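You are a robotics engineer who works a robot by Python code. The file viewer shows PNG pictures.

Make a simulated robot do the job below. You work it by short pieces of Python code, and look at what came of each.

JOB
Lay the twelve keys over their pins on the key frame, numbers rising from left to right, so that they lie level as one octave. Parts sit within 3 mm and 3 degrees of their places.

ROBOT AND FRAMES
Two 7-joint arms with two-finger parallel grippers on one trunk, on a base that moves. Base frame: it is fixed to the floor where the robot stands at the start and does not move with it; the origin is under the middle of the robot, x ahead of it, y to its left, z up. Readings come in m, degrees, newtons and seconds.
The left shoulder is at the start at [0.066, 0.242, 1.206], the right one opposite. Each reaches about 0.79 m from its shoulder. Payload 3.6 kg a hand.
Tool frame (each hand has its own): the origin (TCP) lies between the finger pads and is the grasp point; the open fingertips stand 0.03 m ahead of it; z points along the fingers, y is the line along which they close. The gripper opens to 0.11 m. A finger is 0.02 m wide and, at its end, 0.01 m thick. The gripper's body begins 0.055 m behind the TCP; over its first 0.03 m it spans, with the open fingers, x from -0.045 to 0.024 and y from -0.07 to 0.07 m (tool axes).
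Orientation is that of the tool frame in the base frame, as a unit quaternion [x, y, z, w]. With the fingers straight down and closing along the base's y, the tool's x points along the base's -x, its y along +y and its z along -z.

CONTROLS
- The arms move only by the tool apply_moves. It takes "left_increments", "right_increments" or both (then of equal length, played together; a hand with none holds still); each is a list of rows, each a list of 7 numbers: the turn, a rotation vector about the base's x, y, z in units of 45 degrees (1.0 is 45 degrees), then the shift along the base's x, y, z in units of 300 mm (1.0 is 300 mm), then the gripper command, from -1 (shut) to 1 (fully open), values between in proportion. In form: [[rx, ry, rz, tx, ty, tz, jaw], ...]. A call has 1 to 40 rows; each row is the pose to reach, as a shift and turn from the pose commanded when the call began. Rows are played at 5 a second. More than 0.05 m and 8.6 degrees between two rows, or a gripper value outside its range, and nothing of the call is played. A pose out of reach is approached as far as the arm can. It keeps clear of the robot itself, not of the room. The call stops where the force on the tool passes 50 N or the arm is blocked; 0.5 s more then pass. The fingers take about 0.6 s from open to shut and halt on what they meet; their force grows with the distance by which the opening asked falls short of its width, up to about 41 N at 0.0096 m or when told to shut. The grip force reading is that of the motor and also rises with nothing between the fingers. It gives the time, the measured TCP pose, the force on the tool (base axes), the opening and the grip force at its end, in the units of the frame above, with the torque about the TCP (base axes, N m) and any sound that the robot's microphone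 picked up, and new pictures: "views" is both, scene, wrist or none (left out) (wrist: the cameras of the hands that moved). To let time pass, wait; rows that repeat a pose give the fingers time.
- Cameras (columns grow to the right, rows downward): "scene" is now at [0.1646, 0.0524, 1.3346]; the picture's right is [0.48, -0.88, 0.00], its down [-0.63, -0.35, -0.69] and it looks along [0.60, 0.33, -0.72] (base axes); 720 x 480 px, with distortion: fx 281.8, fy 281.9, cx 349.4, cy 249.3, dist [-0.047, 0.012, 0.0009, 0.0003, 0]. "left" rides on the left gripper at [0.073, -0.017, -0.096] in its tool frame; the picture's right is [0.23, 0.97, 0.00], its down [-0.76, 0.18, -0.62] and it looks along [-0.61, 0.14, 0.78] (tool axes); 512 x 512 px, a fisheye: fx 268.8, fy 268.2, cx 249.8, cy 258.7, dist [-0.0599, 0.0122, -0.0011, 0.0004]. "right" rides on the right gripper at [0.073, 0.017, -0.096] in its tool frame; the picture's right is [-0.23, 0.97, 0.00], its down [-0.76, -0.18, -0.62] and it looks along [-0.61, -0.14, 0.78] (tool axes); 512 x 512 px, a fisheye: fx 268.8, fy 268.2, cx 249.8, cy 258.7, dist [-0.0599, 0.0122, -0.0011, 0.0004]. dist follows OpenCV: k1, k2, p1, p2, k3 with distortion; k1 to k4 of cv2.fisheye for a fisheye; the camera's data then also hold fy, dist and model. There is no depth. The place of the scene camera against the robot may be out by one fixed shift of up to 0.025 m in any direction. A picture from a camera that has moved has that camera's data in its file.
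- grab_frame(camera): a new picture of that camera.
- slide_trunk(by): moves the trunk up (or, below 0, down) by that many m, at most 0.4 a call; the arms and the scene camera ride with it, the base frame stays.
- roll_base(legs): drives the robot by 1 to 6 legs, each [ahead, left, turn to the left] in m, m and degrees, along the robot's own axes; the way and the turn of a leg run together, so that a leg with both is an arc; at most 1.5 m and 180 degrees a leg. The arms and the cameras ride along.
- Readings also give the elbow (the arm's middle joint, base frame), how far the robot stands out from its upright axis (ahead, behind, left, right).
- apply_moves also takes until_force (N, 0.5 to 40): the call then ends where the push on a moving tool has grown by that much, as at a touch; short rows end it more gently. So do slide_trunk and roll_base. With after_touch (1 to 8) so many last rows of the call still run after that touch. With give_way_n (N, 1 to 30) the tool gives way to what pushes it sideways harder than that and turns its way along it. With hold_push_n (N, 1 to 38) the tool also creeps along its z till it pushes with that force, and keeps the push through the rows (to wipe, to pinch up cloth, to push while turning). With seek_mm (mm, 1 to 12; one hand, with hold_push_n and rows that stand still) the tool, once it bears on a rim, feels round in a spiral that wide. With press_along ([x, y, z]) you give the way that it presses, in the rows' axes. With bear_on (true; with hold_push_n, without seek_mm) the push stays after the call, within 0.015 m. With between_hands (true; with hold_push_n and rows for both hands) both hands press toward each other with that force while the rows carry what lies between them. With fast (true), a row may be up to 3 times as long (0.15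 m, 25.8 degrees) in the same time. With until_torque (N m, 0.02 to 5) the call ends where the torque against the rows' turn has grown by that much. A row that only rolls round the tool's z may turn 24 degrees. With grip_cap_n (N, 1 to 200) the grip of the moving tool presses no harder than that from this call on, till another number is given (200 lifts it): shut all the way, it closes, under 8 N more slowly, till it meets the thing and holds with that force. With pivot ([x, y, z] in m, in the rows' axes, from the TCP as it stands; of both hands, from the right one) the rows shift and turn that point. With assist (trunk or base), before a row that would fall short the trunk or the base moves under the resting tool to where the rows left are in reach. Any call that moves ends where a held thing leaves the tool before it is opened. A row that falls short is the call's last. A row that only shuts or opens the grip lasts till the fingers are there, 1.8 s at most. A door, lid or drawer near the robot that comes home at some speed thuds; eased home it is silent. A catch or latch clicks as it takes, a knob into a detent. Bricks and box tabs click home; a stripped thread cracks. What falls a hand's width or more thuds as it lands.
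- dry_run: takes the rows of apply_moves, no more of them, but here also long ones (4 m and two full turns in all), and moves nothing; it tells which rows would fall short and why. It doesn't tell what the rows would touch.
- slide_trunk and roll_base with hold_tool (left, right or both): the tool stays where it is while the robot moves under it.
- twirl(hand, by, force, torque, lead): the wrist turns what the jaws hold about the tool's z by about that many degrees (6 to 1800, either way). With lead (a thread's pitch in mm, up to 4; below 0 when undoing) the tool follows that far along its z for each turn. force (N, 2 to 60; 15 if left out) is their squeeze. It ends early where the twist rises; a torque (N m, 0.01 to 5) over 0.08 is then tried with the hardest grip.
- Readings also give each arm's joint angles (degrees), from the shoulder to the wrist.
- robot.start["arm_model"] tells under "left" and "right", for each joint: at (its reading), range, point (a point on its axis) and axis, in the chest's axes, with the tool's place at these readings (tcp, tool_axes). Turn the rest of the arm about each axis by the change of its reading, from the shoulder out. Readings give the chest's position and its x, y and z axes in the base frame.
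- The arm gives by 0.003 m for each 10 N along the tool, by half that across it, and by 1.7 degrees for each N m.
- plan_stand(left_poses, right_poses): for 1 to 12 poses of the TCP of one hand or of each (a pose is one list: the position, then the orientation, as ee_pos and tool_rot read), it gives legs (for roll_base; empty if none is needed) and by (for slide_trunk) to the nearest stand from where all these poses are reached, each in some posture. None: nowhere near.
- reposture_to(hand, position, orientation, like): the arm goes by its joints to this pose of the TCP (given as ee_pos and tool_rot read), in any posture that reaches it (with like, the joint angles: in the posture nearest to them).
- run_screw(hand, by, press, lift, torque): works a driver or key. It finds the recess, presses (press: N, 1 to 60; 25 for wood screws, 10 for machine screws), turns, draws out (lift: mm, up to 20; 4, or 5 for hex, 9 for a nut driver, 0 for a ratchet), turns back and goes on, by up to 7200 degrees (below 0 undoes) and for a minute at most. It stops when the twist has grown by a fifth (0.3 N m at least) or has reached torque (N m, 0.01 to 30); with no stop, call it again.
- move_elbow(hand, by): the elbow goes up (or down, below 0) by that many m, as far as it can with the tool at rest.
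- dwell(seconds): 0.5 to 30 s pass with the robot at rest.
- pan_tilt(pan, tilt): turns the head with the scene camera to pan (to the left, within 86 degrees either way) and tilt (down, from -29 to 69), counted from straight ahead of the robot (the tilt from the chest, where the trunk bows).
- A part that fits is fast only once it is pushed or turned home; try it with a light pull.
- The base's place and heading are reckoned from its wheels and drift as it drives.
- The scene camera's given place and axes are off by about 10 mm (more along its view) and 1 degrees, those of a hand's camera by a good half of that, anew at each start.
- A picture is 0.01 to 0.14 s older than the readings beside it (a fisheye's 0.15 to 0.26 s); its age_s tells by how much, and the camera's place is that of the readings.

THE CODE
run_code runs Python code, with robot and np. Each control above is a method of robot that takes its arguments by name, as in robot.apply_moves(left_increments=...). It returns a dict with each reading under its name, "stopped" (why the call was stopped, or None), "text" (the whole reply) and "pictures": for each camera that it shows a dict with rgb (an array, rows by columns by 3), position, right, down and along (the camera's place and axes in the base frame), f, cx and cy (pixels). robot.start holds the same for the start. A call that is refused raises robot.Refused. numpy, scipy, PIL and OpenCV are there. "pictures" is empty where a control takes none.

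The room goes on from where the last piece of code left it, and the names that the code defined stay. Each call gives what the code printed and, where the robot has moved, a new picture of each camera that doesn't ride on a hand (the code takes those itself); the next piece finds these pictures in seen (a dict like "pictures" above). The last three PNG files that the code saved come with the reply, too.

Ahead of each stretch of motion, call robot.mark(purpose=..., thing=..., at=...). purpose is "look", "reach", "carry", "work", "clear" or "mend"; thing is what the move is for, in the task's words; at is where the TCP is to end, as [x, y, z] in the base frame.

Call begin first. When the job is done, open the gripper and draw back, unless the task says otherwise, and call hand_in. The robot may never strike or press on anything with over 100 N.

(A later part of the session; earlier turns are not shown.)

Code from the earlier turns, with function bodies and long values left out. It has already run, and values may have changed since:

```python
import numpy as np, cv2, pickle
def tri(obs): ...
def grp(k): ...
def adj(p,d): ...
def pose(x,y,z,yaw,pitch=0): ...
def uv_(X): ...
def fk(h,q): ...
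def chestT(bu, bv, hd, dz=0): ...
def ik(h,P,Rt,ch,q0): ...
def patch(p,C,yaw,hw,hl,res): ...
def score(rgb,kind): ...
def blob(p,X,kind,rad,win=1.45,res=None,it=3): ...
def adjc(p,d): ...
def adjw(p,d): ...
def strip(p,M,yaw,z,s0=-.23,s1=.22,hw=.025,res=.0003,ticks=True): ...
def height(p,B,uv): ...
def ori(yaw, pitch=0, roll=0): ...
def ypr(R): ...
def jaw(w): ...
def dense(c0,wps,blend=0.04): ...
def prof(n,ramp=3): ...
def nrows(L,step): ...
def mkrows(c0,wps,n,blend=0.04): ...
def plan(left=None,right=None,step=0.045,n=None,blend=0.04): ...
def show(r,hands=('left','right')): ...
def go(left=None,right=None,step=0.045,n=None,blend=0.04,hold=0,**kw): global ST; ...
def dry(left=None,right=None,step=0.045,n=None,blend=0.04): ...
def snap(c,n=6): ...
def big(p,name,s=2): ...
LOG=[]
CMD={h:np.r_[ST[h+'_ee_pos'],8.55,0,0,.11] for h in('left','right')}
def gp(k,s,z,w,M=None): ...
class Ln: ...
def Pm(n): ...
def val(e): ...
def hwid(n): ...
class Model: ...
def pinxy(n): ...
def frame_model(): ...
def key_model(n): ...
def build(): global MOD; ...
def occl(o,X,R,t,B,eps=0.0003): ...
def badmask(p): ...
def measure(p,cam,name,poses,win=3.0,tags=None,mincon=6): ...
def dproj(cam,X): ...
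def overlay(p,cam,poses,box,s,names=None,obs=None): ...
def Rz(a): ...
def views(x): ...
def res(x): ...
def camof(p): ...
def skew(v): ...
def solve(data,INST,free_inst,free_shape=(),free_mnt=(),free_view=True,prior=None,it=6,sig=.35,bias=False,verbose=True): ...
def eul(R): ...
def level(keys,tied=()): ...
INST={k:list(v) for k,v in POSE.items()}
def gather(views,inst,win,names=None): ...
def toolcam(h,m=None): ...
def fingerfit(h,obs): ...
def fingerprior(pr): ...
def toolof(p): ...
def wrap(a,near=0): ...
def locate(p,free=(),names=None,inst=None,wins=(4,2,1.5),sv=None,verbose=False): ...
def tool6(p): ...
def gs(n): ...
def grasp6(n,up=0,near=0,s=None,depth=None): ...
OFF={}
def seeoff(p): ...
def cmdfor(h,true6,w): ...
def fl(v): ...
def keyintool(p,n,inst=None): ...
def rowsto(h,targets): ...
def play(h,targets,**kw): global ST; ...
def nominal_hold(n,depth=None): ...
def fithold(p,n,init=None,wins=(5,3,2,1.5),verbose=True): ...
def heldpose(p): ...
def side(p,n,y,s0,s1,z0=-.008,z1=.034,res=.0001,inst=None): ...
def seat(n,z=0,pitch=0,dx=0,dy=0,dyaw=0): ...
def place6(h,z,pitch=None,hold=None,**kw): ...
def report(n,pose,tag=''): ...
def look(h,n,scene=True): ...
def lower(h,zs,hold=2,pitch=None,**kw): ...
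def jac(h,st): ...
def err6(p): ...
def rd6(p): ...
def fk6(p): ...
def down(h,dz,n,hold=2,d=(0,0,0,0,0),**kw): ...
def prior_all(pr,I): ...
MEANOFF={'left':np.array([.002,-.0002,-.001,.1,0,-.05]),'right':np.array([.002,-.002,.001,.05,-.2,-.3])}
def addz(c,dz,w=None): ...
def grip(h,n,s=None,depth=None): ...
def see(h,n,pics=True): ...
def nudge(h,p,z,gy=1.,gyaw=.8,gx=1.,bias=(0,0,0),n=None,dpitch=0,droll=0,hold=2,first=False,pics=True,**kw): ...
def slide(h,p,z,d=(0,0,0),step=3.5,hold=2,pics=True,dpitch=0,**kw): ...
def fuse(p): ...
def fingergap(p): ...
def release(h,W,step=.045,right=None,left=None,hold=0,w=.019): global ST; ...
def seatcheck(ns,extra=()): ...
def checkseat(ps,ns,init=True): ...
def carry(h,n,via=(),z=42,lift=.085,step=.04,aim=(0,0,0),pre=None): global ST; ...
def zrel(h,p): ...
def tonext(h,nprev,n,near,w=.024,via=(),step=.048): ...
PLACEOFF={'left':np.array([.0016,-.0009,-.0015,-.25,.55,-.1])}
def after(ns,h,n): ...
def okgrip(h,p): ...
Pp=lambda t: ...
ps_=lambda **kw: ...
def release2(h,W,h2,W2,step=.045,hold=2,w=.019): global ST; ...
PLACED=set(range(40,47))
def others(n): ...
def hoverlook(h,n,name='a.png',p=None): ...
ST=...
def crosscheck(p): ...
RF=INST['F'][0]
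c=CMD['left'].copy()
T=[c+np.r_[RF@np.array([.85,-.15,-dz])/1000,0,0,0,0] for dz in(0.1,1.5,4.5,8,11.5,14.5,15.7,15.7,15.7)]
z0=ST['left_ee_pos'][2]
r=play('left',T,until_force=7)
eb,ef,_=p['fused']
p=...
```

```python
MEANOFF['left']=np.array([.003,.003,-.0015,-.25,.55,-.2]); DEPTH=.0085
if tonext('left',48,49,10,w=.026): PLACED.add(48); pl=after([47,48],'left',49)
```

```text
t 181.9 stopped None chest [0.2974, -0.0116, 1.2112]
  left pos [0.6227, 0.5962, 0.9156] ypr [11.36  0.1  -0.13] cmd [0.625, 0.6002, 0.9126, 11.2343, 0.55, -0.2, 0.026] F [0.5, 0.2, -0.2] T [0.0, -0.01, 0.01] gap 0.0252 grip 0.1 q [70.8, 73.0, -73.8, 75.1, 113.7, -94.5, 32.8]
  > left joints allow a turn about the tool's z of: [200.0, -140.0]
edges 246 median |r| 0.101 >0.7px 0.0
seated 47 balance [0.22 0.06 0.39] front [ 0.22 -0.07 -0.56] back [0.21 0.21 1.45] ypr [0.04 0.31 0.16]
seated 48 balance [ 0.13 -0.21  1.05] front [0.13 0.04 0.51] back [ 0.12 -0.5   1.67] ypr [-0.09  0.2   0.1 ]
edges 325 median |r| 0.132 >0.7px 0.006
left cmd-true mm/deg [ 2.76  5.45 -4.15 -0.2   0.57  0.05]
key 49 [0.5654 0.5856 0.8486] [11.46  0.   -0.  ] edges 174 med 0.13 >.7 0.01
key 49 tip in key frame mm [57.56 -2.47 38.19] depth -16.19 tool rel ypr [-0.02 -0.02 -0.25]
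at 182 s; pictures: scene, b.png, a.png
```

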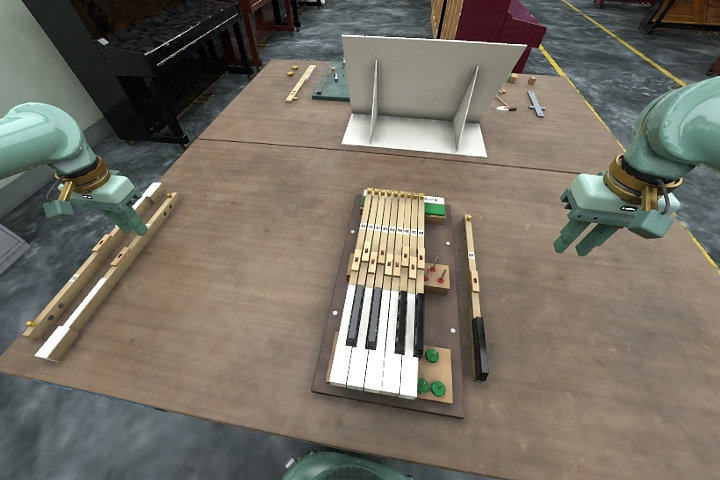

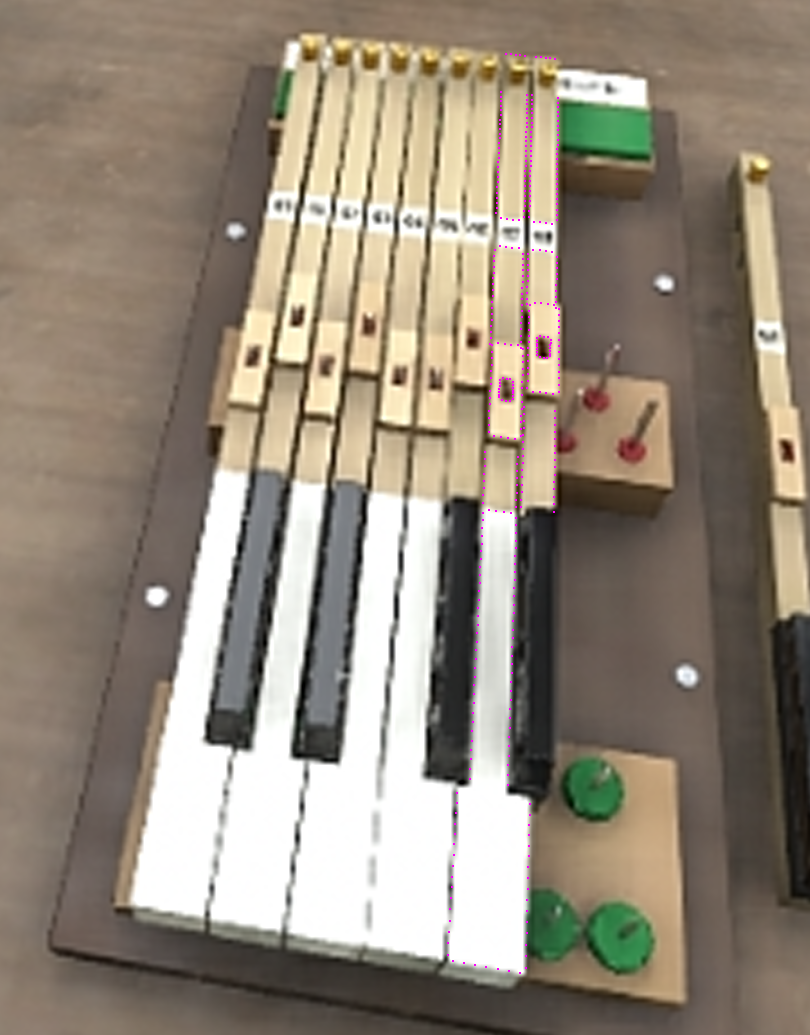

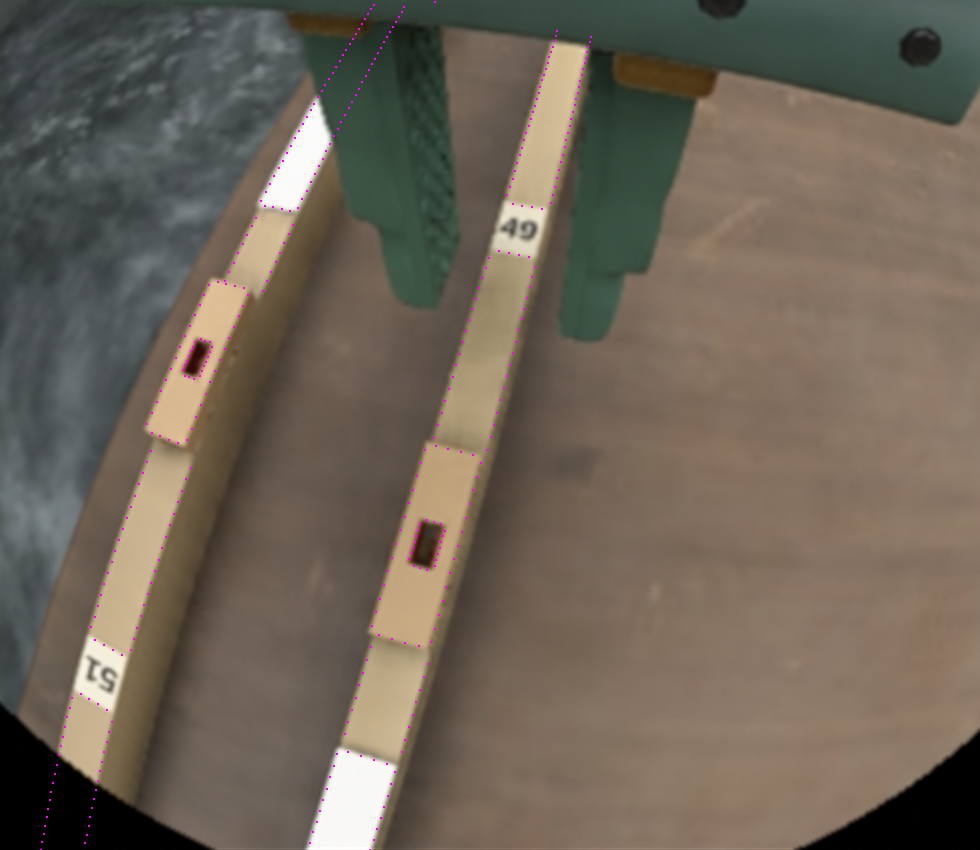

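```python
OFF['left']=.75*OFF['left']+.25*MEANOFF['left']
p=grip('left',49)
PLACEOFF['left']=np.array([.0028,.0008,-.0016,-.2,.42,-.2])
if okgrip('left',p):
    MEANOFF['left']=PLACEOFF['left']; p=carry('left',49,z=43,step=.04,aim=(.2,0,0)); crosscheck(p)
```

```text
t 183.6 stopped None chest [0.2973, -0.0115, 1.2112]
  left pos [0.6232, 0.5991, 0.8902] ypr [11.36 -0.19  0.36] cmd [0.625, 0.6019, 0.8886, 11.243, 0.5653, -0.0127, 0.0] F [-0.3, 1.2, -0.2] T [0.01, 0.01, 0.0] gap 0.0111 grip 40.8 q [68.1, 71.3, -74.2, 72.4, 111.5, -90.7, 30.1]
  > left joints allow a turn about the tool's z of: [200.0, -140.0]
edges 150 median |r| 0.161 >0.7px 0.0
held edges 115 med 0.191 >.7 0.12 sd [0.14 0.14 0.04 0.07 0.07 0.16] key 49 tip in key frame mm [57.43  0.13 12.65] depth 9.35 tool rel ypr [-0.09 -0.42  0.04]
left cmd-true mm/deg [ 3.05  3.84 -2.58 -0.25  0.93 -0.24]
grip ok True
t 188.9 stopped None chest [0.2992, -0.0108, 1.2099]
  left pos [0.7809, 0.0206, 0.9762] ypr [11.71  1.62  0.06] cmd [0.7815, 0.0225, 0.9739, 11.4308, 2.2035, -0.1611, 0.0] F [0.2, -0.2, -1.4] T [0.02, 0.01, 0.01] gap 0.0113 grip 40.8 q [90.8, -0.6, -87.5, 65.0, 116.1, -108.2, 103.4]
  > left joints allow a turn about the tool's z of: [280.0, -100.0]
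edges 86 median |r| 0.124 >0.7px 0.035
held edges 95 med 0.248 >.7 0.22 sd [0.14 0.15 0.05 0.07 0.08 0.16] key 49 tip in key frame mm [57.39  0.07 12.62] depth 9.38 tool rel ypr [ 0.03 -0.46  0.02]
left cmd-true mm/deg [ 2.15  1.29 -2.81 -0.35  0.61 -0.35]
  frame edges 86 dv [ 0.07  0.   -0.01 -0.97  0.38 -1.04]
hand cam 49 balance [ 0.64 -0.47 44.4 ] front [ 0.75 -0.59 38.08] back [ 0.51 -0.34 51.5 ] ypr [0.04 2.04 0.18]
edges 151 median |r| 0.103 >0.7px 0.0
scene(190) 49 balance [ 0.78 -0.69 44.4 ] front [ 0.89 -1.77 38.  ] back [ 0.64  0.52 51.58] ypr [0.35 2.07 0.17]
fused 49 balance [ 0.73 -0.43 44.4 ] front [ 0.84 -0.82 38.08] back [ 0.6   0.01 51.5 ] ypr [0.13 2.04 0.18]
err6 [-2.15 -1.29  2.81  0.22  0.67  0.37]
with laid keys (240) 49 balance [ 0.6  -0.43 43.95] front [ 0.72 -0.83 37.43] back [ 0.47  0.03 51.26] ypr [0.13 2.11 0.03]
at 189 s; pictures: scene, a.png, b.png
```

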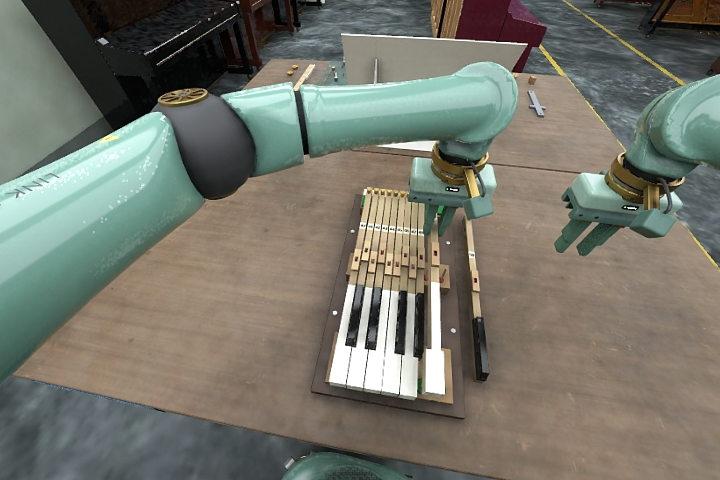

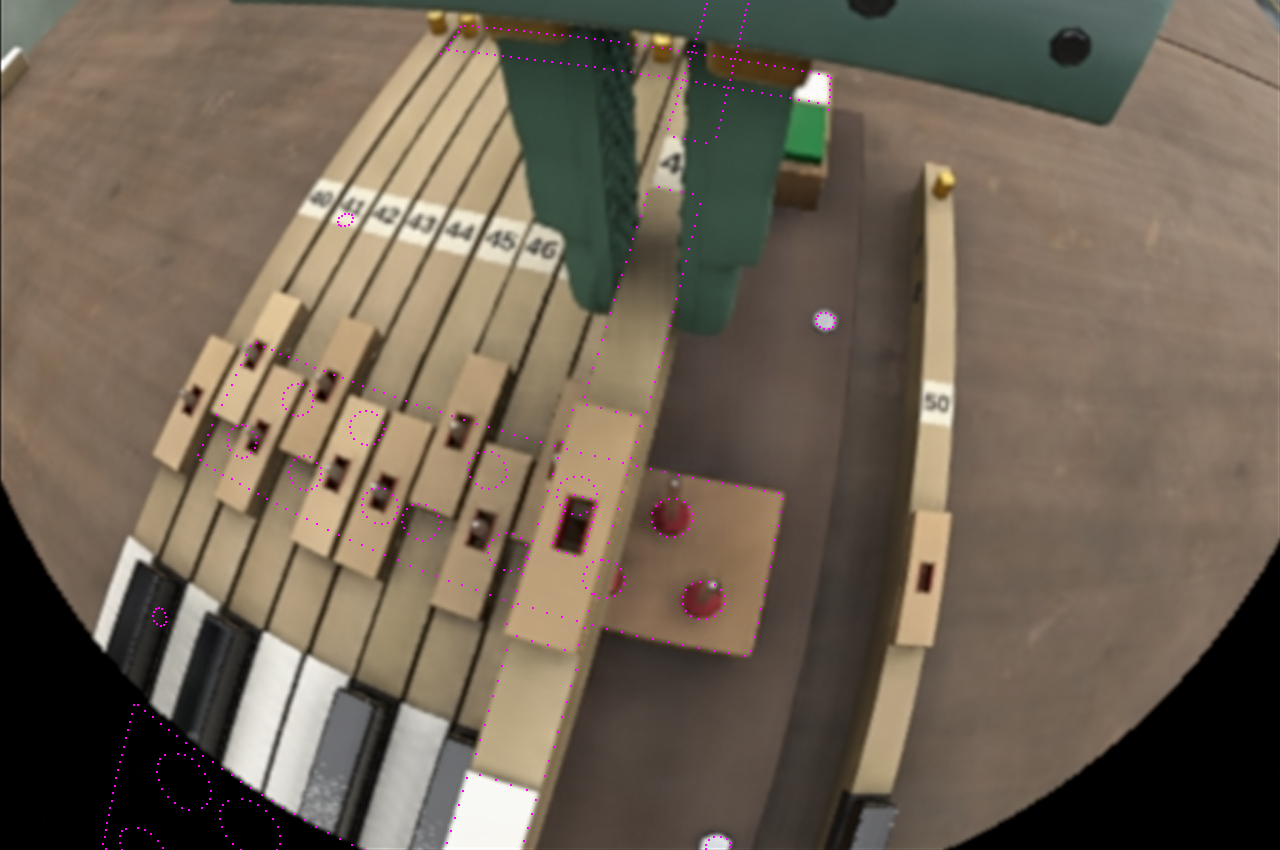

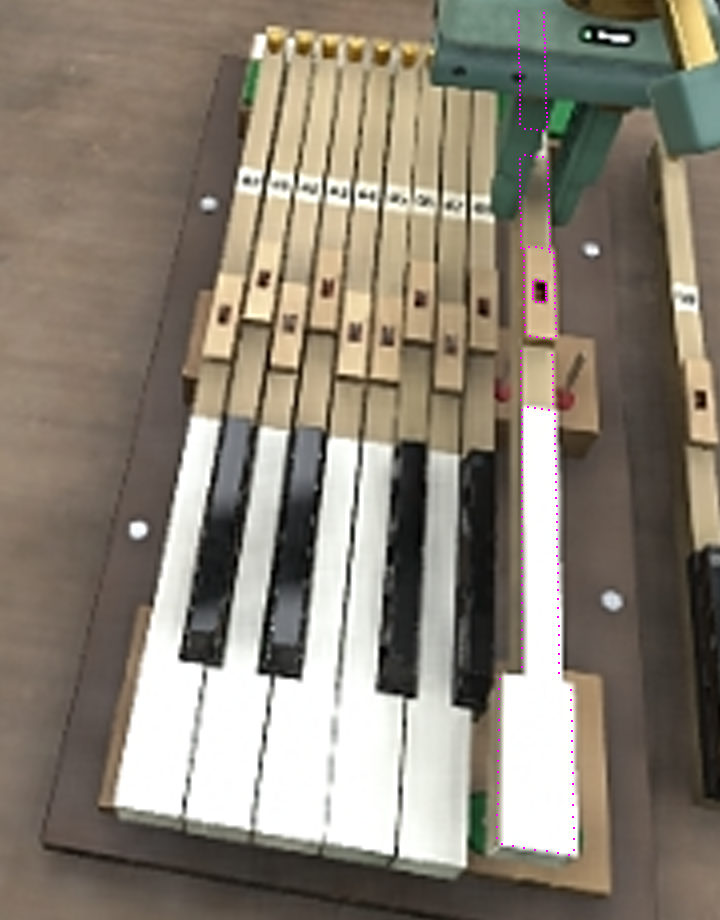

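```python
import inspect
p=slide('left',p,32,d=(-.3,.3,-.08),step=2.7,until_force=5,pics=False); crosscheck(p)
```

```text
t 190.7 stopped None chest [0.2992, -0.0106, 1.2099]
  left pos [0.7791, 0.0215, 0.9632] ypr [11.71  1.62  0.06] cmd [0.7811, 0.0227, 0.9615, 11.3508, 2.2035, -0.1611, 0.0] F [-1.0, -0.1, -0.9] T [0.03, -0.01, -0.06] gap 0.0113 grip 41.0 q [89.5, -0.7, -87.8, 64.7, 114.4, -107.0, 102.6]
  > left joints allow a turn about the tool's z of: [280.0, -100.0]
force in frame [-1.   0.1 -0.9] torque [ 0.03 -0.02 -0.06]
edges 75 median |r| 0.169 >0.7px 0.013
held edges 105 med 0.248 >.7 0.17 sd [0.14 0.14 0.05 0.07 0.07 0.16] key 49 tip in key frame mm [57.4   0.14 12.63] depth 9.37 tool rel ypr [ 0.08 -0.45  0.03]
left cmd-true mm/deg [ 2.32  1.15 -2.29 -0.39  0.67 -0.31]
  frame edges 75 dv [ 0.06 -0.04  0.07 -0.65  0.19 -0.67]
hand cam 49 balance [ 0.14 -0.01 31.53] front [ 0.25  0.17 25.42] back [ 0.02 -0.21 38.4 ] ypr [-0.06  1.98  0.12]
edges 150 median |r| 0.102 >0.7px 0.007
scene(191) 49 balance [ 0.34 -0.18 31.56] front [ 0.44 -0.93 25.39] back [ 0.22  0.67 38.48] ypr [0.24 1.99 0.12]
fused 49 balance [ 0.24  0.04 31.53] front [ 0.35 -0.03 25.42] back [ 0.12  0.12 38.4 ] ypr [0.02 1.98 0.12]
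err6 [-2.32 -1.15  2.29  0.17  0.72  0.4 ]
with laid keys (236) 49 balance [ 0.13  0.   31.33] front [ 0.23 -0.04 25.22] back [ 0.01  0.05 38.19] ypr [0.01 1.97 0.04]
at 191 s; pictures: scene
```

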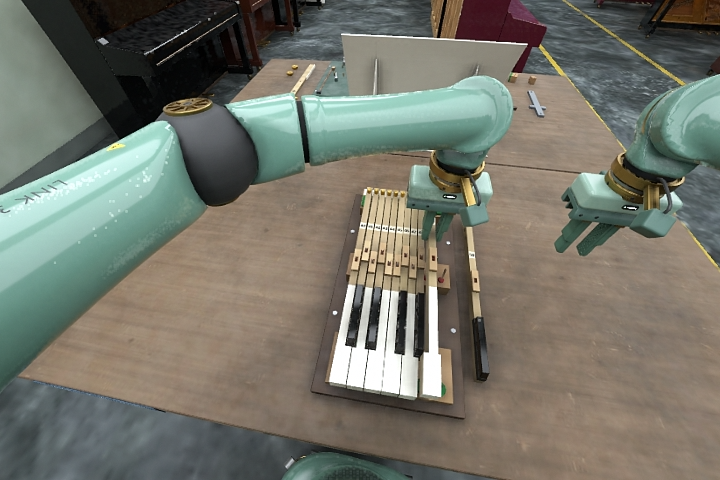

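```python
p=slide('left',p,17.3,d=(0,0,0),step=2.7,until_force=6,pics=False); crosscheck(p); print(zrel('left',p))
```

```text
t 192.7 stopped None chest [0.2996, -0.0106, 1.2099]
  left pos [0.7794, 0.021, 0.9496] ypr [11.95  1.85  0.04] cmd [0.7811, 0.0227, 0.9472, 11.3508, 2.2035, -0.1611, 0.0] F [3.3, 1.8, 1.3] T [0.0, -0.09, 0.02] gap 0.0113 grip 40.7 q [88.0, -0.6, -88.2, 64.7, 112.4, -105.4, 102.0]
  > left joints allow a turn about the tool's z of: [280.0, -100.0]
force in frame [3.6 1.1 1.3] torque [-0.02 -0.09  0.02]
edges 66 median |r| 0.176 >0.7px 0.015
held edges 105 med 0.235 >.7 0.12 sd [0.14 0.14 0.05 0.07 0.07 0.16] key 49 tip in key frame mm [57.39  0.18 12.62] depth 9.38 tool rel ypr [ 0.12 -0.41  0.05]
left cmd-true mm/deg [ 3.17  0.94 -2.66 -0.52  0.33 -0.29]
  frame edges 66 dv [ 0.06 -0.08  0.01 -0.18  1.57 -0.58]
hand cam 49 balance [-0.38  0.22 17.39] front [-0.24  0.11 10.34] back [-0.53  0.34 25.3 ] ypr [0.03 2.28 0.08]
edges 160 median |r| 0.1 >0.7px 0.006
scene(194) 49 balance [ 0.03  0.13 17.46] front [ 0.16 -1.03 10.33] back [-0.14  1.42 25.47] ypr [0.37 2.31 0.07]
fused 49 balance [-0.24  0.28 17.39] front [-0.1  -0.11 10.34] back [-0.39  0.72 25.3 ] ypr [0.13 2.28 0.08]
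err6 [-3.17 -0.94  2.66  0.21  0.38  0.53]
with laid keys (232) 49 balance [-0.4   0.26 17.59] front [-0.28 -0.04 10.91] back [-0.55  0.58 25.08] ypr [0.09 2.16 0.04]
fingertip above seated tops 9.84
10.346399493759222
at 193 s; pictures: scene
```

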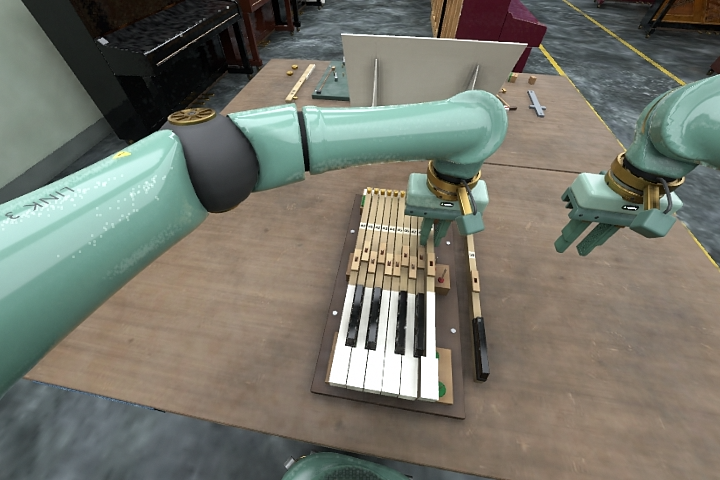

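```python
p=slide('left',p,zrel('left',p),d=(.45,.1,0),step=2.8,until_force=6,pics=False); fingergap(p); crosscheck(p)
```

```text
fingertip above seated tops 9.84
t 194.1 stopped None chest [0.2991, -0.0107, 1.2099]
  left pos [0.7801, 0.0204, 0.9425] ypr [11.59  1.63  0.18] cmd [0.7815, 0.0229, 0.9402, 11.3508, 2.2035, -0.1611, 0.0] F [-0.1, 1.0, -0.3] T [-0.01, 0.01, -0.07] gap 0.0113 grip 40.7 q [87.2, -1.0, -88.3, 63.7, 111.6, -104.8, 101.0]
  > left joints allow a turn about the tool's z of: [270.0, -100.0]
force in frame [ 0.1  1.  -0.3] torque [-0.01  0.01 -0.07]
edges 65 median |r| 0.231 >0.7px 0.015
held edges 108 med 0.241 >.7 0.11 sd [0.14 0.15 0.05 0.07 0.07 0.16] key 49 tip in key frame mm [57.41  0.2  12.69] depth 9.31 tool rel ypr [ 0.16 -0.42  0.04]
left cmd-true mm/deg [ 3.07  1.6  -2.28 -0.37  0.62 -0.37]
  frame edges 65 dv [ 0.03 -0.1   0.03 -0.34  0.45 -1.84]
hand cam 49 balance [-0.2  -0.12 10.16] front [-0.09  0.36  3.98] back [-0.32 -0.66 17.11] ypr [-0.16  2.    0.17]
edges 168 median |r| 0.1 >0.7px 0.012
scene(163) 49 balance [ 0.13 -0.26 10.22] front [ 0.24 -0.71  3.88] back [ 0.    0.24 17.34] ypr [0.14 2.05 0.16]
fused 49 balance [-0.08 -0.07 10.16] front [0.03 0.17 3.98] back [-0.2  -0.33 17.11] ypr [-0.08  2.    0.17]
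err6 [-3.07 -1.6   2.28  0.23  0.68  0.38]
fingertip above seated tops 2.45
with laid keys (238) 49 balance [-0.25 -0.1  10.15] front [-0.14  0.18  4.14] back [-0.36 -0.41 16.9 ] ypr [-0.09  1.94  0.07]
at 194 s; pictures: scene
```

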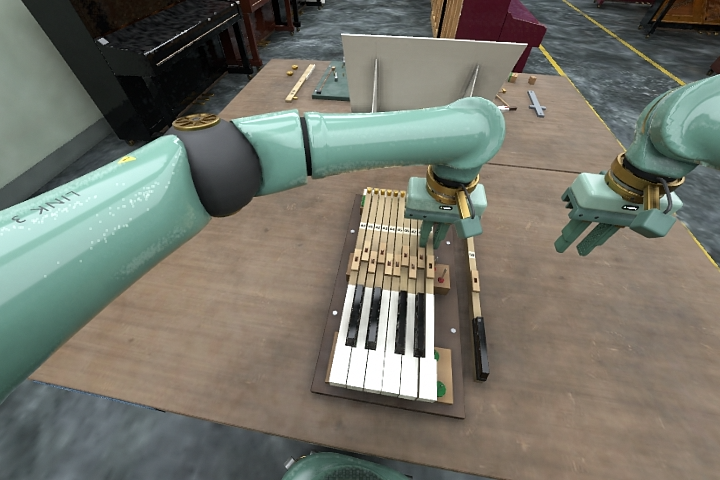

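```python
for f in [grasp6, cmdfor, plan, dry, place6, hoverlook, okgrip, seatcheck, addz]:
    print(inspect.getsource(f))
print(INST[51], INST[50], INST['F'])
MEANOFF['left']=np.array([.002,.003,-.002,-.25,.5,-.2])
print(grasp6(51,.022,near=-170), grasp6(50,.022,near=10))
print(MEANOFF, PLACEOFF, OFF)
for i,(W,kw,r) in enumerate(LOG[-14:]):
    print(i, {h:[np.round(w,3).tolist() for w in v] for h,v in W.items()} if isinstance(W,dict) else W)
```

```text
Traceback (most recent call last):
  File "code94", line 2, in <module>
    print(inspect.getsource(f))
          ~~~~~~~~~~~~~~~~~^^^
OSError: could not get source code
at 194 s; pictures: none, as the robot has not moved
```

```python
print(INST[51], INST[50], INST['F'])
MEANOFF['left']=np.array([.002,.003,-.002,-.25,.5,-.2])
print(grasp6(51,.022,near=-170), grasp6(50,.022,near=10))
print(MEANOFF, PLACEOFF, OFF)
for i,L in enumerate(LOG[-14:]):
    W=L[0]
    try: print(i, {h:[np.round(w,3).tolist() for w in v][-4:] for h,v in W.items()})
    except Exception as e: print(i,type(W))
```

```text
[array([[-0.97494234,  0.22245772,  0.00000139],
       [-0.22245772, -0.97494234, -0.00000017],
       [ 0.00000131, -0.00000048,  1.        ]]), array([0.57682645, 0.65402986, 0.84865988])] [array([[ 0.98303707, -0.18340699,  0.00000031],
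       [ 0.18340699,  0.98303707,  0.00000007],
       [-0.00000032, -0.00000001,  1.        ]]), array([ 0.75839624, -0.07661681,  0.84864536])] [array([[ 0.97916435, -0.20306937, -0.00000043],
       [ 0.20306937,  0.97916435,  0.00000134],
       [ 0.00000015, -0.0000014 ,  1.        ]]), array([0.69853816, 0.13146238, 0.88761678])]
[   0.52027988    0.6411273     0.91415996 -167.14657224    0.            0.        ] [ 0.7937856  -0.07001415  0.91414535 10.56827062  0.          0.        ]
{'left': array([ 0.002,  0.003, -0.002, -0.25 ,  0.5  , -0.2  ]), 'right': array([ 0.0022, -0.0012, -0.001 ,  0.2   , -0.05  , -0.3   ])} {'left': array([ 0.0028,  0.0008, -0.0016, -0.2   ,  0.42  , -0.2   ]), 'right': array([ 0.0022, -0.0012, -0.001 ,  0.2   , -0.05  , -0.3   ])} {'left': array([ 0.00306664,  0.00160043, -0.0022836 , -0.37110431,  0.62208486, -0.36508366]), 'right': array([ 0.00212753, -0.00123825, -0.00159515,  0.11347778, -0.2135324 ,  0.07892285])}
0 {'left': [[0.421, 0.29, 0.943, -77.749, 0.4, -0.1, 0.026], [0.421, 0.29, 0.913, -77.749, 0.4, -0.1, 0.026]]}
1 {'left': [[0.42, 0.291, 0.893, -78.059, 0.495, -0.219, 0.021], [0.42, 0.291, 0.891, -78.059, 0.495, -0.219, 0.021], [0.42, 0.291, 0.891, -78.059, 0.495, -0.219, 0.021], [0.42, 0.291, 0.891, -78.059, 0.495, -0.219, 0.0]]}
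2 {'left': [[0.42, 0.291, 0.926, -78.059, 0.495, -0.219, 0.0], [0.6, 0.19, 0.99, -33.0, 1.2, 0.0, 0.0]]}
3 {'left': [[0.6, 0.19, 0.99, -33.0, 1.2, 0.0, 0.0], [0.778, 0.034, 1.004, 11.46, 2.623, -0.162, 0.0], [0.778, 0.034, 0.983, 11.46, 2.623, -0.162, 0.0]]}
4 {'left': [[0.778, 0.035, 0.966, 11.46, 2.623, -0.162, 0.0], [0.778, 0.035, 0.965, 11.46, 2.623, -0.162, 0.0], [0.778, 0.035, 0.965, 11.46, 2.623, -0.162, 0.0], [0.778, 0.035, 0.965, 11.46, 2.623, -0.162, 0.0]]}
5 {'left': [[0.778, 0.036, 0.963, 11.49, 2.623, -0.162, 0.0], [0.778, 0.036, 0.962, 11.49, 2.623, -0.162, 0.0], [0.778, 0.036, 0.962, 11.49, 2.623, -0.162, 0.0], [0.778, 0.036, 0.962, 11.49, 2.623, -0.162, 0.0]]}
6 {'left': [[0.779, 0.036, 0.951, 11.49, 2.623, -0.162, 0.0], [0.779, 0.036, 0.949, 11.49, 2.623, -0.162, 0.0], [0.779, 0.036, 0.949, 11.49, 2.623, -0.162, 0.0], [0.779, 0.036, 0.949, 11.49, 2.623, -0.162, 0.0]]}
7 {'left': [[0.779, 0.036, 0.942, 11.49, 2.623, -0.162, 0.0], [0.779, 0.036, 0.941, 11.49, 2.623, -0.162, 0.0], [0.779, 0.036, 0.941, 11.49, 2.623, -0.162, 0.0], [0.779, 0.036, 0.941, 11.49, 2.623, -0.162, 0.0]]}
8 {'left': [[0.779, 0.036, 0.991, 11.49, 2.623, -0.162, 0.021], [0.625, 0.6, 0.963, 11.234, 0.55, -0.2, 0.026], [0.625, 0.6, 0.913, 11.234, 0.55, -0.2, 0.026]]}
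9 {'left': [[0.625, 0.602, 0.891, 11.243, 0.565, -0.013, 0.021], [0.625, 0.602, 0.889, 11.243, 0.565, -0.013, 0.021], [0.625, 0.602, 0.889, 11.243, 0.565, -0.013, 0.021], [0.625, 0.602, 0.889, 11.243, 0.565, -0.013, 0.0]]}
10 {'left': [[0.625, 0.602, 0.974, 11.243, 0.565, -0.013, 0.0], [0.781, 0.022, 1.004, 11.431, 2.204, -0.161, 0.0], [0.781, 0.022, 0.983, 11.431, 2.204, -0.161, 0.0]]}
11 {'left': [[0.781, 0.023, 0.962, 11.351, 2.204, -0.161, 0.0], [0.781, 0.023, 0.961, 11.351, 2.204, -0.161, 0.0], [0.781, 0.023, 0.961, 11.351, 2.204, -0.161, 0.0], [0.781, 0.023, 0.961, 11.351, 2.204, -0.161, 0.0]]}
12 {'left': [[0.781, 0.023, 0.948, 11.351, 2.204, -0.161, 0.0], [0.781, 0.023, 0.947, 11.351, 2.204, -0.161, 0.0], [0.781, 0.023, 0.947, 11.351, 2.204, -0.161, 0.0], [0.781, 0.023, 0.947, 11.351, 2.204, -0.161, 0.0]]}
13 {'left': [[0.782, 0.023, 0.941, 11.351, 2.204, -0.161, 0.0], [0.782, 0.023, 0.94, 11.351, 2.204, -0.161, 0.0], [0.782, 0.023, 0.94, 11.351, 2.204, -0.161, 0.0], [0.782, 0.023, 0.94, 11.351, 2.204, -0.161, 0.0]]}
at 194 s; pictures: none, as the robot has not moved
```

```python
OFF['left']=MEANOFF['left'].copy(); OFF['right']=np.array([.0018,-.001,-.0013,.1,-.15,-.1])
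tl=cmdfor('left',grasp6(51,.022,near=-170),.026); tr=cmdfor('right',grasp6(50,.022,near=10),.024)
W=[addz(CMD['left'],.05,.021),addz(tl,.06),tl]; W2=[addz(tr,.04),tr]
rows,WW=plan(left=W,right=W2,step=.045); print(len(rows['left_increments']))
d=robot.dry_run(**rows); print(d['text'])
for a,b in zip(WW['left'],WW['right']): print(np.round(a,3),np.round(b,3))
```

```text
27
every row is in reach
[ 0.782  0.023  0.99  11.351  2.204 -0.161  0.021] [ 0.796 -0.071  0.953 10.668 -0.15  -0.1    0.024]
[   0.522    0.644    0.972 -167.397    0.5     -0.2      0.026] [ 0.796 -0.071  0.913 10.668 -0.15  -0.1    0.024]
at 194 s; pictures: scene
```

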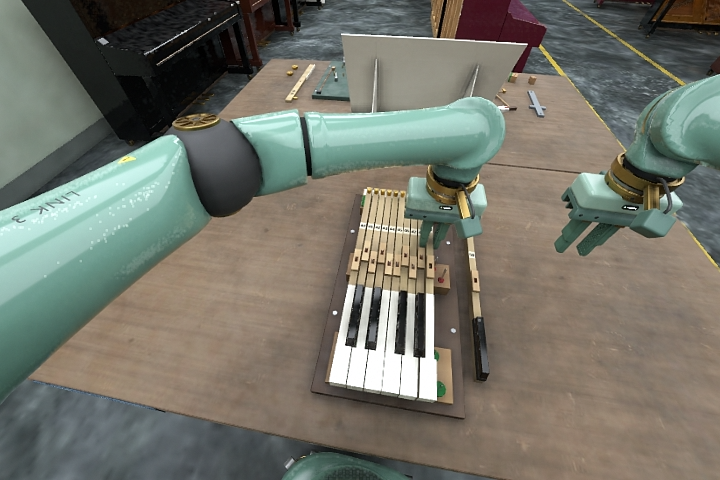

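```python
L=np.array(rows['left_increments']); R_=np.array(rows['right_increments'])
for a,b in zip(L,R_):
    pl=CMD['left'][:3]+a[3:6]*.3; pr=CMD['right'][:3]+b[3:6]*.3
    print(pl.round(3),(a[:3]*45).round(1),round((a[6]+1)*.055,3),pr.round(3),round(np.linalg.norm(pl-pr),3))
```

```text
[0.782 0.023 0.949] [0. 0. 0.] 0.004 [ 0.82  -0.199  0.98 ] 0.227
[0.781 0.023 0.973] [-0.   0.  -0.1] 0.014 [ 0.819 -0.195  0.979] 0.222
[0.772 0.045 0.989] [-0.   0.1 -6.3] 0.021 [ 0.818 -0.189  0.978] 0.239
[0.761 0.073 0.989] [ -0.    0.1 -14.3] 0.021 [ 0.817 -0.183  0.976] 0.262
[0.749 0.101 0.988] [ -0.    0.2 -22.4] 0.022 [ 0.815 -0.176  0.975] 0.285
[0.737 0.129 0.987] [  0.    0.3 -30.5] 0.022 [ 0.814 -0.169  0.974] 0.308
[0.726 0.157 0.986] [  0.    0.4 -38.5] 0.022 [ 0.813 -0.163  0.972] 0.331
[0.714 0.185 0.985] [  0.1   0.4 -46.6] 0.022 [ 0.812 -0.156  0.971] 0.355
[0.702 0.213 0.985] [  0.1   0.5 -54.7] 0.023 [ 0.81  -0.149  0.969] 0.378
[0.691 0.241 0.984] [  0.2   0.6 -62.7] 0.023 [ 0.809 -0.143  0.968] 0.402
[0.679 0.269 0.983] [  0.3   0.7 -70.8] 0.023 [ 0.808 -0.136  0.966] 0.425
[0.667 0.297 0.982] [  0.4   0.7 -78.9] 0.023 [ 0.807 -0.129  0.965] 0.449
[0.655 0.325 0.981] [  0.5   0.8 -86.9] 0.023 [ 0.805 -0.123  0.964] 0.472
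[0.644 0.353 0.981] [  0.6   0.8 -95. ] 0.024 [ 0.804 -0.116  0.962] 0.496
[0.632 0.381 0.98 ] [   0.7    0.9 -103.1] 0.024 [ 0.803 -0.109  0.961] 0.52
[0.62  0.409 0.979] [   0.8    0.9 -111.1] 0.024 [ 0.802 -0.103  0.959] 0.543
[0.609 0.437 0.978] [   1.     0.9 -119.2] 0.024 [ 0.8   -0.096  0.957] 0.567
[0.597 0.465 0.977] [   1.2    0.9 -127.3] 0.025 [ 0.799 -0.09   0.955] 0.591
[0.585 0.493 0.977] [   1.3    0.9 -135.3] 0.025 [ 0.798 -0.083  0.952] 0.615
[0.574 0.521 0.976] [   1.5    0.9 -143.4] 0.025 [ 0.797 -0.078  0.948] 0.64
[0.562 0.549 0.975] [   1.8    0.9 -151.5] 0.025 [ 0.796 -0.073  0.943] 0.666
[0.55  0.577 0.974] [   2.     0.8 -159.5] 0.025 [ 0.796 -0.071  0.936] 0.694
[0.538 0.605 0.973] [   2.2    0.8 -167.6] 0.026 [ 0.796 -0.071  0.93 ] 0.725
[0.527 0.633 0.969] [   2.5    0.7 -175.7] 0.026 [ 0.796 -0.071  0.923] 0.755
[0.522 0.644 0.939] [   2.6    0.6 -178.7] 0.026 [ 0.796 -0.071  0.917] 0.766
[0.522 0.644 0.918] [   2.6    0.6 -178.7] 0.026 [ 0.796 -0.071  0.914] 0.766
[0.522 0.644 0.912] [   2.6    0.6 -178.7] 0.026 [ 0.796 -0.071  0.913] 0.766
at 194 s; pictures: none, as the robot has not moved
```

```python
robot.mark(purpose='clear',thing='key 49, on to keys 50 and 51',at=fl(tl))
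ok=release2('left',W,'right',W2)
if ok:
    PLACED.add(49); p=after([47,48,49],'right',50)
```

```text
t 200.9 stopped None chest [0.2994, -0.0118, 1.2095]
  left pos [0.5189, 0.6434, 0.9136] ypr [-167.37   -0.13   -0.1 ] cmd [0.5223, 0.6441, 0.9122, -167.3966, 0.5, -0.2, 0.026] F [0.7, 0.4, -0.5] T [-0.02, 0.01, -0.01] gap 0.0246 grip 0.1 q [45.6, 90.1, -57.2, 83.8, 116.5, -84.2, -158.1]
  right pos [0.7943, -0.0706, 0.9153] ypr [10.33 -0.09  0.24] cmd [0.7956, -0.071, 0.9128, 10.6683, -0.15, -0.1, 0.024] F [0.7, 0.3, 0.8] T [0.02, -0.02, -0.01] gap 0.0253 grip 0.1 q [86.0, 27.2, -91.3, 84.1, 111.0, -98.9, 86.1]
  > left joints allow a turn about the tool's z of: [10.0, -330.0]
  > right joints allow a turn about the tool's z of: [90.0, -270.0]
edges 187 median |r| 0.106 >0.7px 0.0
seated 47 balance [ 0.04 -0.25  0.7 ] front [ 0.04 -0.16  0.14] back [ 0.04 -0.34  1.33] ypr [-0.03  0.18  0.1 ]
seated 48 balance [ 0.09 -0.21  1.24] front [0.1  1.15 0.78] back [ 0.08 -1.79  1.76] ypr [-0.51  0.17  0.01]
seated 49 balance [0.26 0.06 0.57] front [ 0.27 -0.24 -0.93] back [0.26 0.4  2.25] ypr [0.1  0.49 0.2 ]
edges 222 median |r| 0.156 >0.7px 0.036
right cmd-true mm/deg [ 2.26 -1.56 -1.51  0.41 -0.18 -0.35]
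key 50 [ 0.7581 -0.0763  0.8486] [10.42  0.   -0.  ] edges 158 med 0.13 >.7 0.0
key 50 tip in key frame mm [35.89  0.5  35.72] depth -13.72 tool rel ypr [-0.15  0.03  0.25]
at 201 s; pictures: scene, b.png, a.png
```

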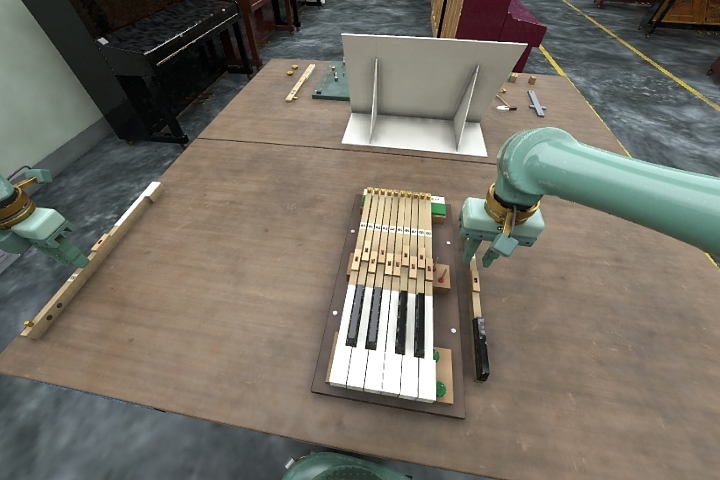

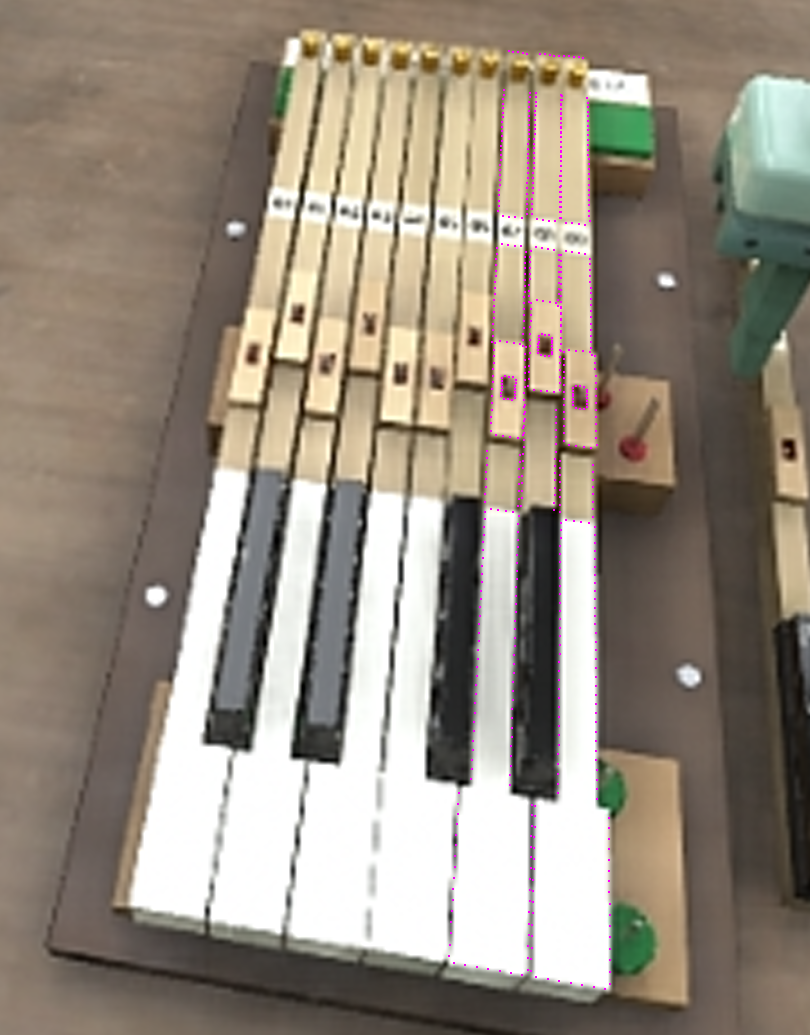

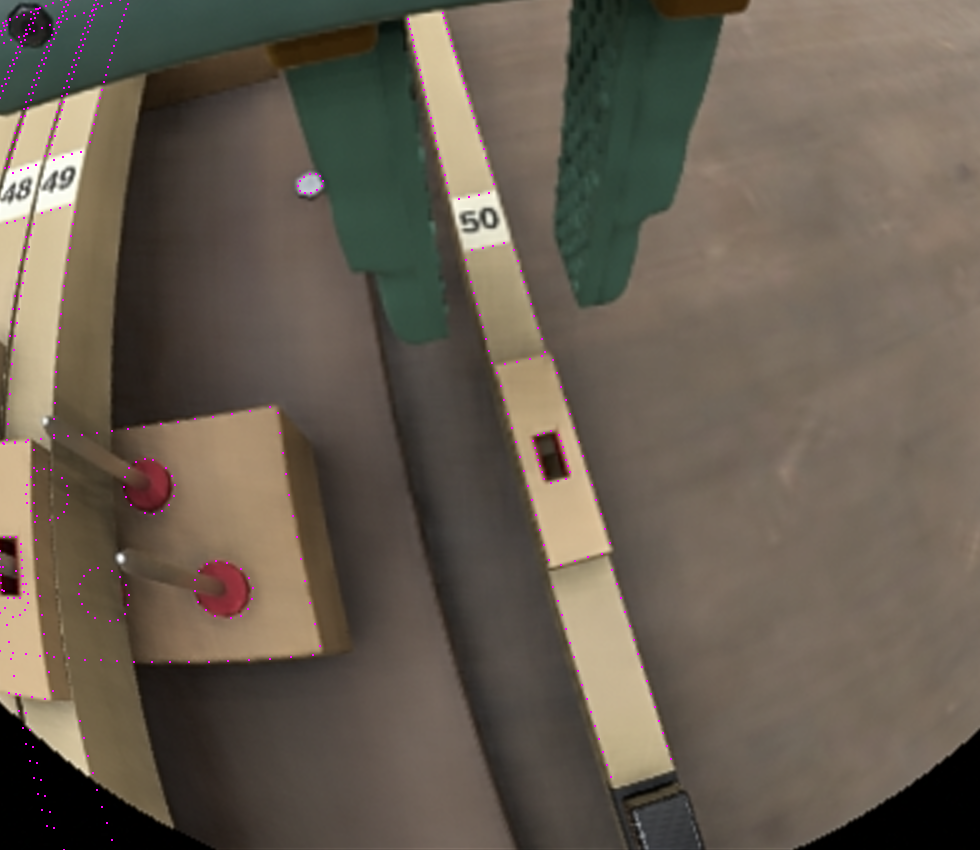

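```python
h='right'; n=50
p=grip(h,n)
if okgrip(h,p):
    MEANOFF[h]=np.array([.0022,-.0013,-.0014,.25,-.1,-.3])
    p=carry(h,n,z=42,lift=.085,step=.035,aim=(.2,0,0)); crosscheck(p)
```

```text
t 203.3 stopped None chest [0.2992, -0.0119, 1.2095]
  right pos [0.7943, -0.071, 0.8916] ypr [10.44 -0.26 -0.32] cmd [0.7958, -0.0714, 0.8906, 10.8227, -0.1846, -0.3504, 0.0] F [-0.2, 0.9, 0.6] T [0.06, -0.15, 0.03] gap 0.0111 grip 40.8 q [83.6, 26.1, -91.7, 81.8, 108.2, -97.0, 84.4]
  > right joints allow a turn about the tool's z of: [90.0, -260.0]
edges 64 median |r| 0.315 >0.7px 0.141
held edges 98 med 0.157 >.7 0.0 sd [0.14 0.21 0.05 0.15 0.07 0.24] key 50 tip in key frame mm [36.4   0.08 13.49] depth 8.51 tool rel ypr [-0.03  0.18 -0.  ]
right cmd-true mm/deg [ 1.59 -3.33 -1.47  0.37 -0.25  0.  ]
grip ok True
t 206.0 stopped None chest [0.2995, -0.0119, 1.2095]
  right pos [0.7819, 0.0064, 0.9734] ypr [11.59  2.29 -0.12] cmd [0.7841, 0.0073, 0.9731, 11.9333, 2.2831, -0.3029, 0.0] F [0.4, 0.0, -0.9] T [0.0, -0.02, -0.01] gap 0.0111 grip 40.9 q [93.4, 16.4, -92.0, 81.3, 116.7, -103.0, 94.3]
  > right joints allow a turn about the tool's z of: [110.0, -290.0]
edges 38 median |r| 0.172 >0.7px 0.079
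held edges 97 med 0.19 >.7 0.01 sd [0.14 0.21 0.05 0.17 0.07 0.25] key 50 tip in key frame mm [36.27  0.09 13.62] depth 8.38 tool rel ypr [-0.06 -0.04  0.01]
right cmd-true mm/deg [ 2.26 -1.34 -0.14  0.4  -0.11 -0.26]
  frame edges 38 dv [ 0.   -0.14 -0.11 -1.11  0.9   0.4 ]
hand cam 50 balance [ 0.36  0.08 40.48] front [ 0.49  0.4  33.97] back [ 0.2  -0.29 48.  ] ypr [-0.12  2.43 -0.06]
edges 127 median |r| 0.116 >0.7px 0.0
scene(82) 50 balance [ 0.44  0.13 40.47] front [ 0.58 -0.62 33.96] back [ 0.28  1.   48.  ] ypr [ 0.28  2.44 -0.08]
fused 50 balance [ 0.39  0.13 40.48] front [ 0.53  0.36 33.97] back [ 0.23 -0.14 48.  ] ypr [-0.09  2.43 -0.06]
err6 [-2.26  1.34  0.14  0.28 -0.06 -0.39]
with laid keys (239) 50 balance [ 0.37 -0.02 40.03] front [ 0.5   0.18 33.61] back [ 0.21 -0.26 47.44] ypr [-0.08  2.4  -0.1 ]
at 206 s; pictures: scene, a.png, b.png
```

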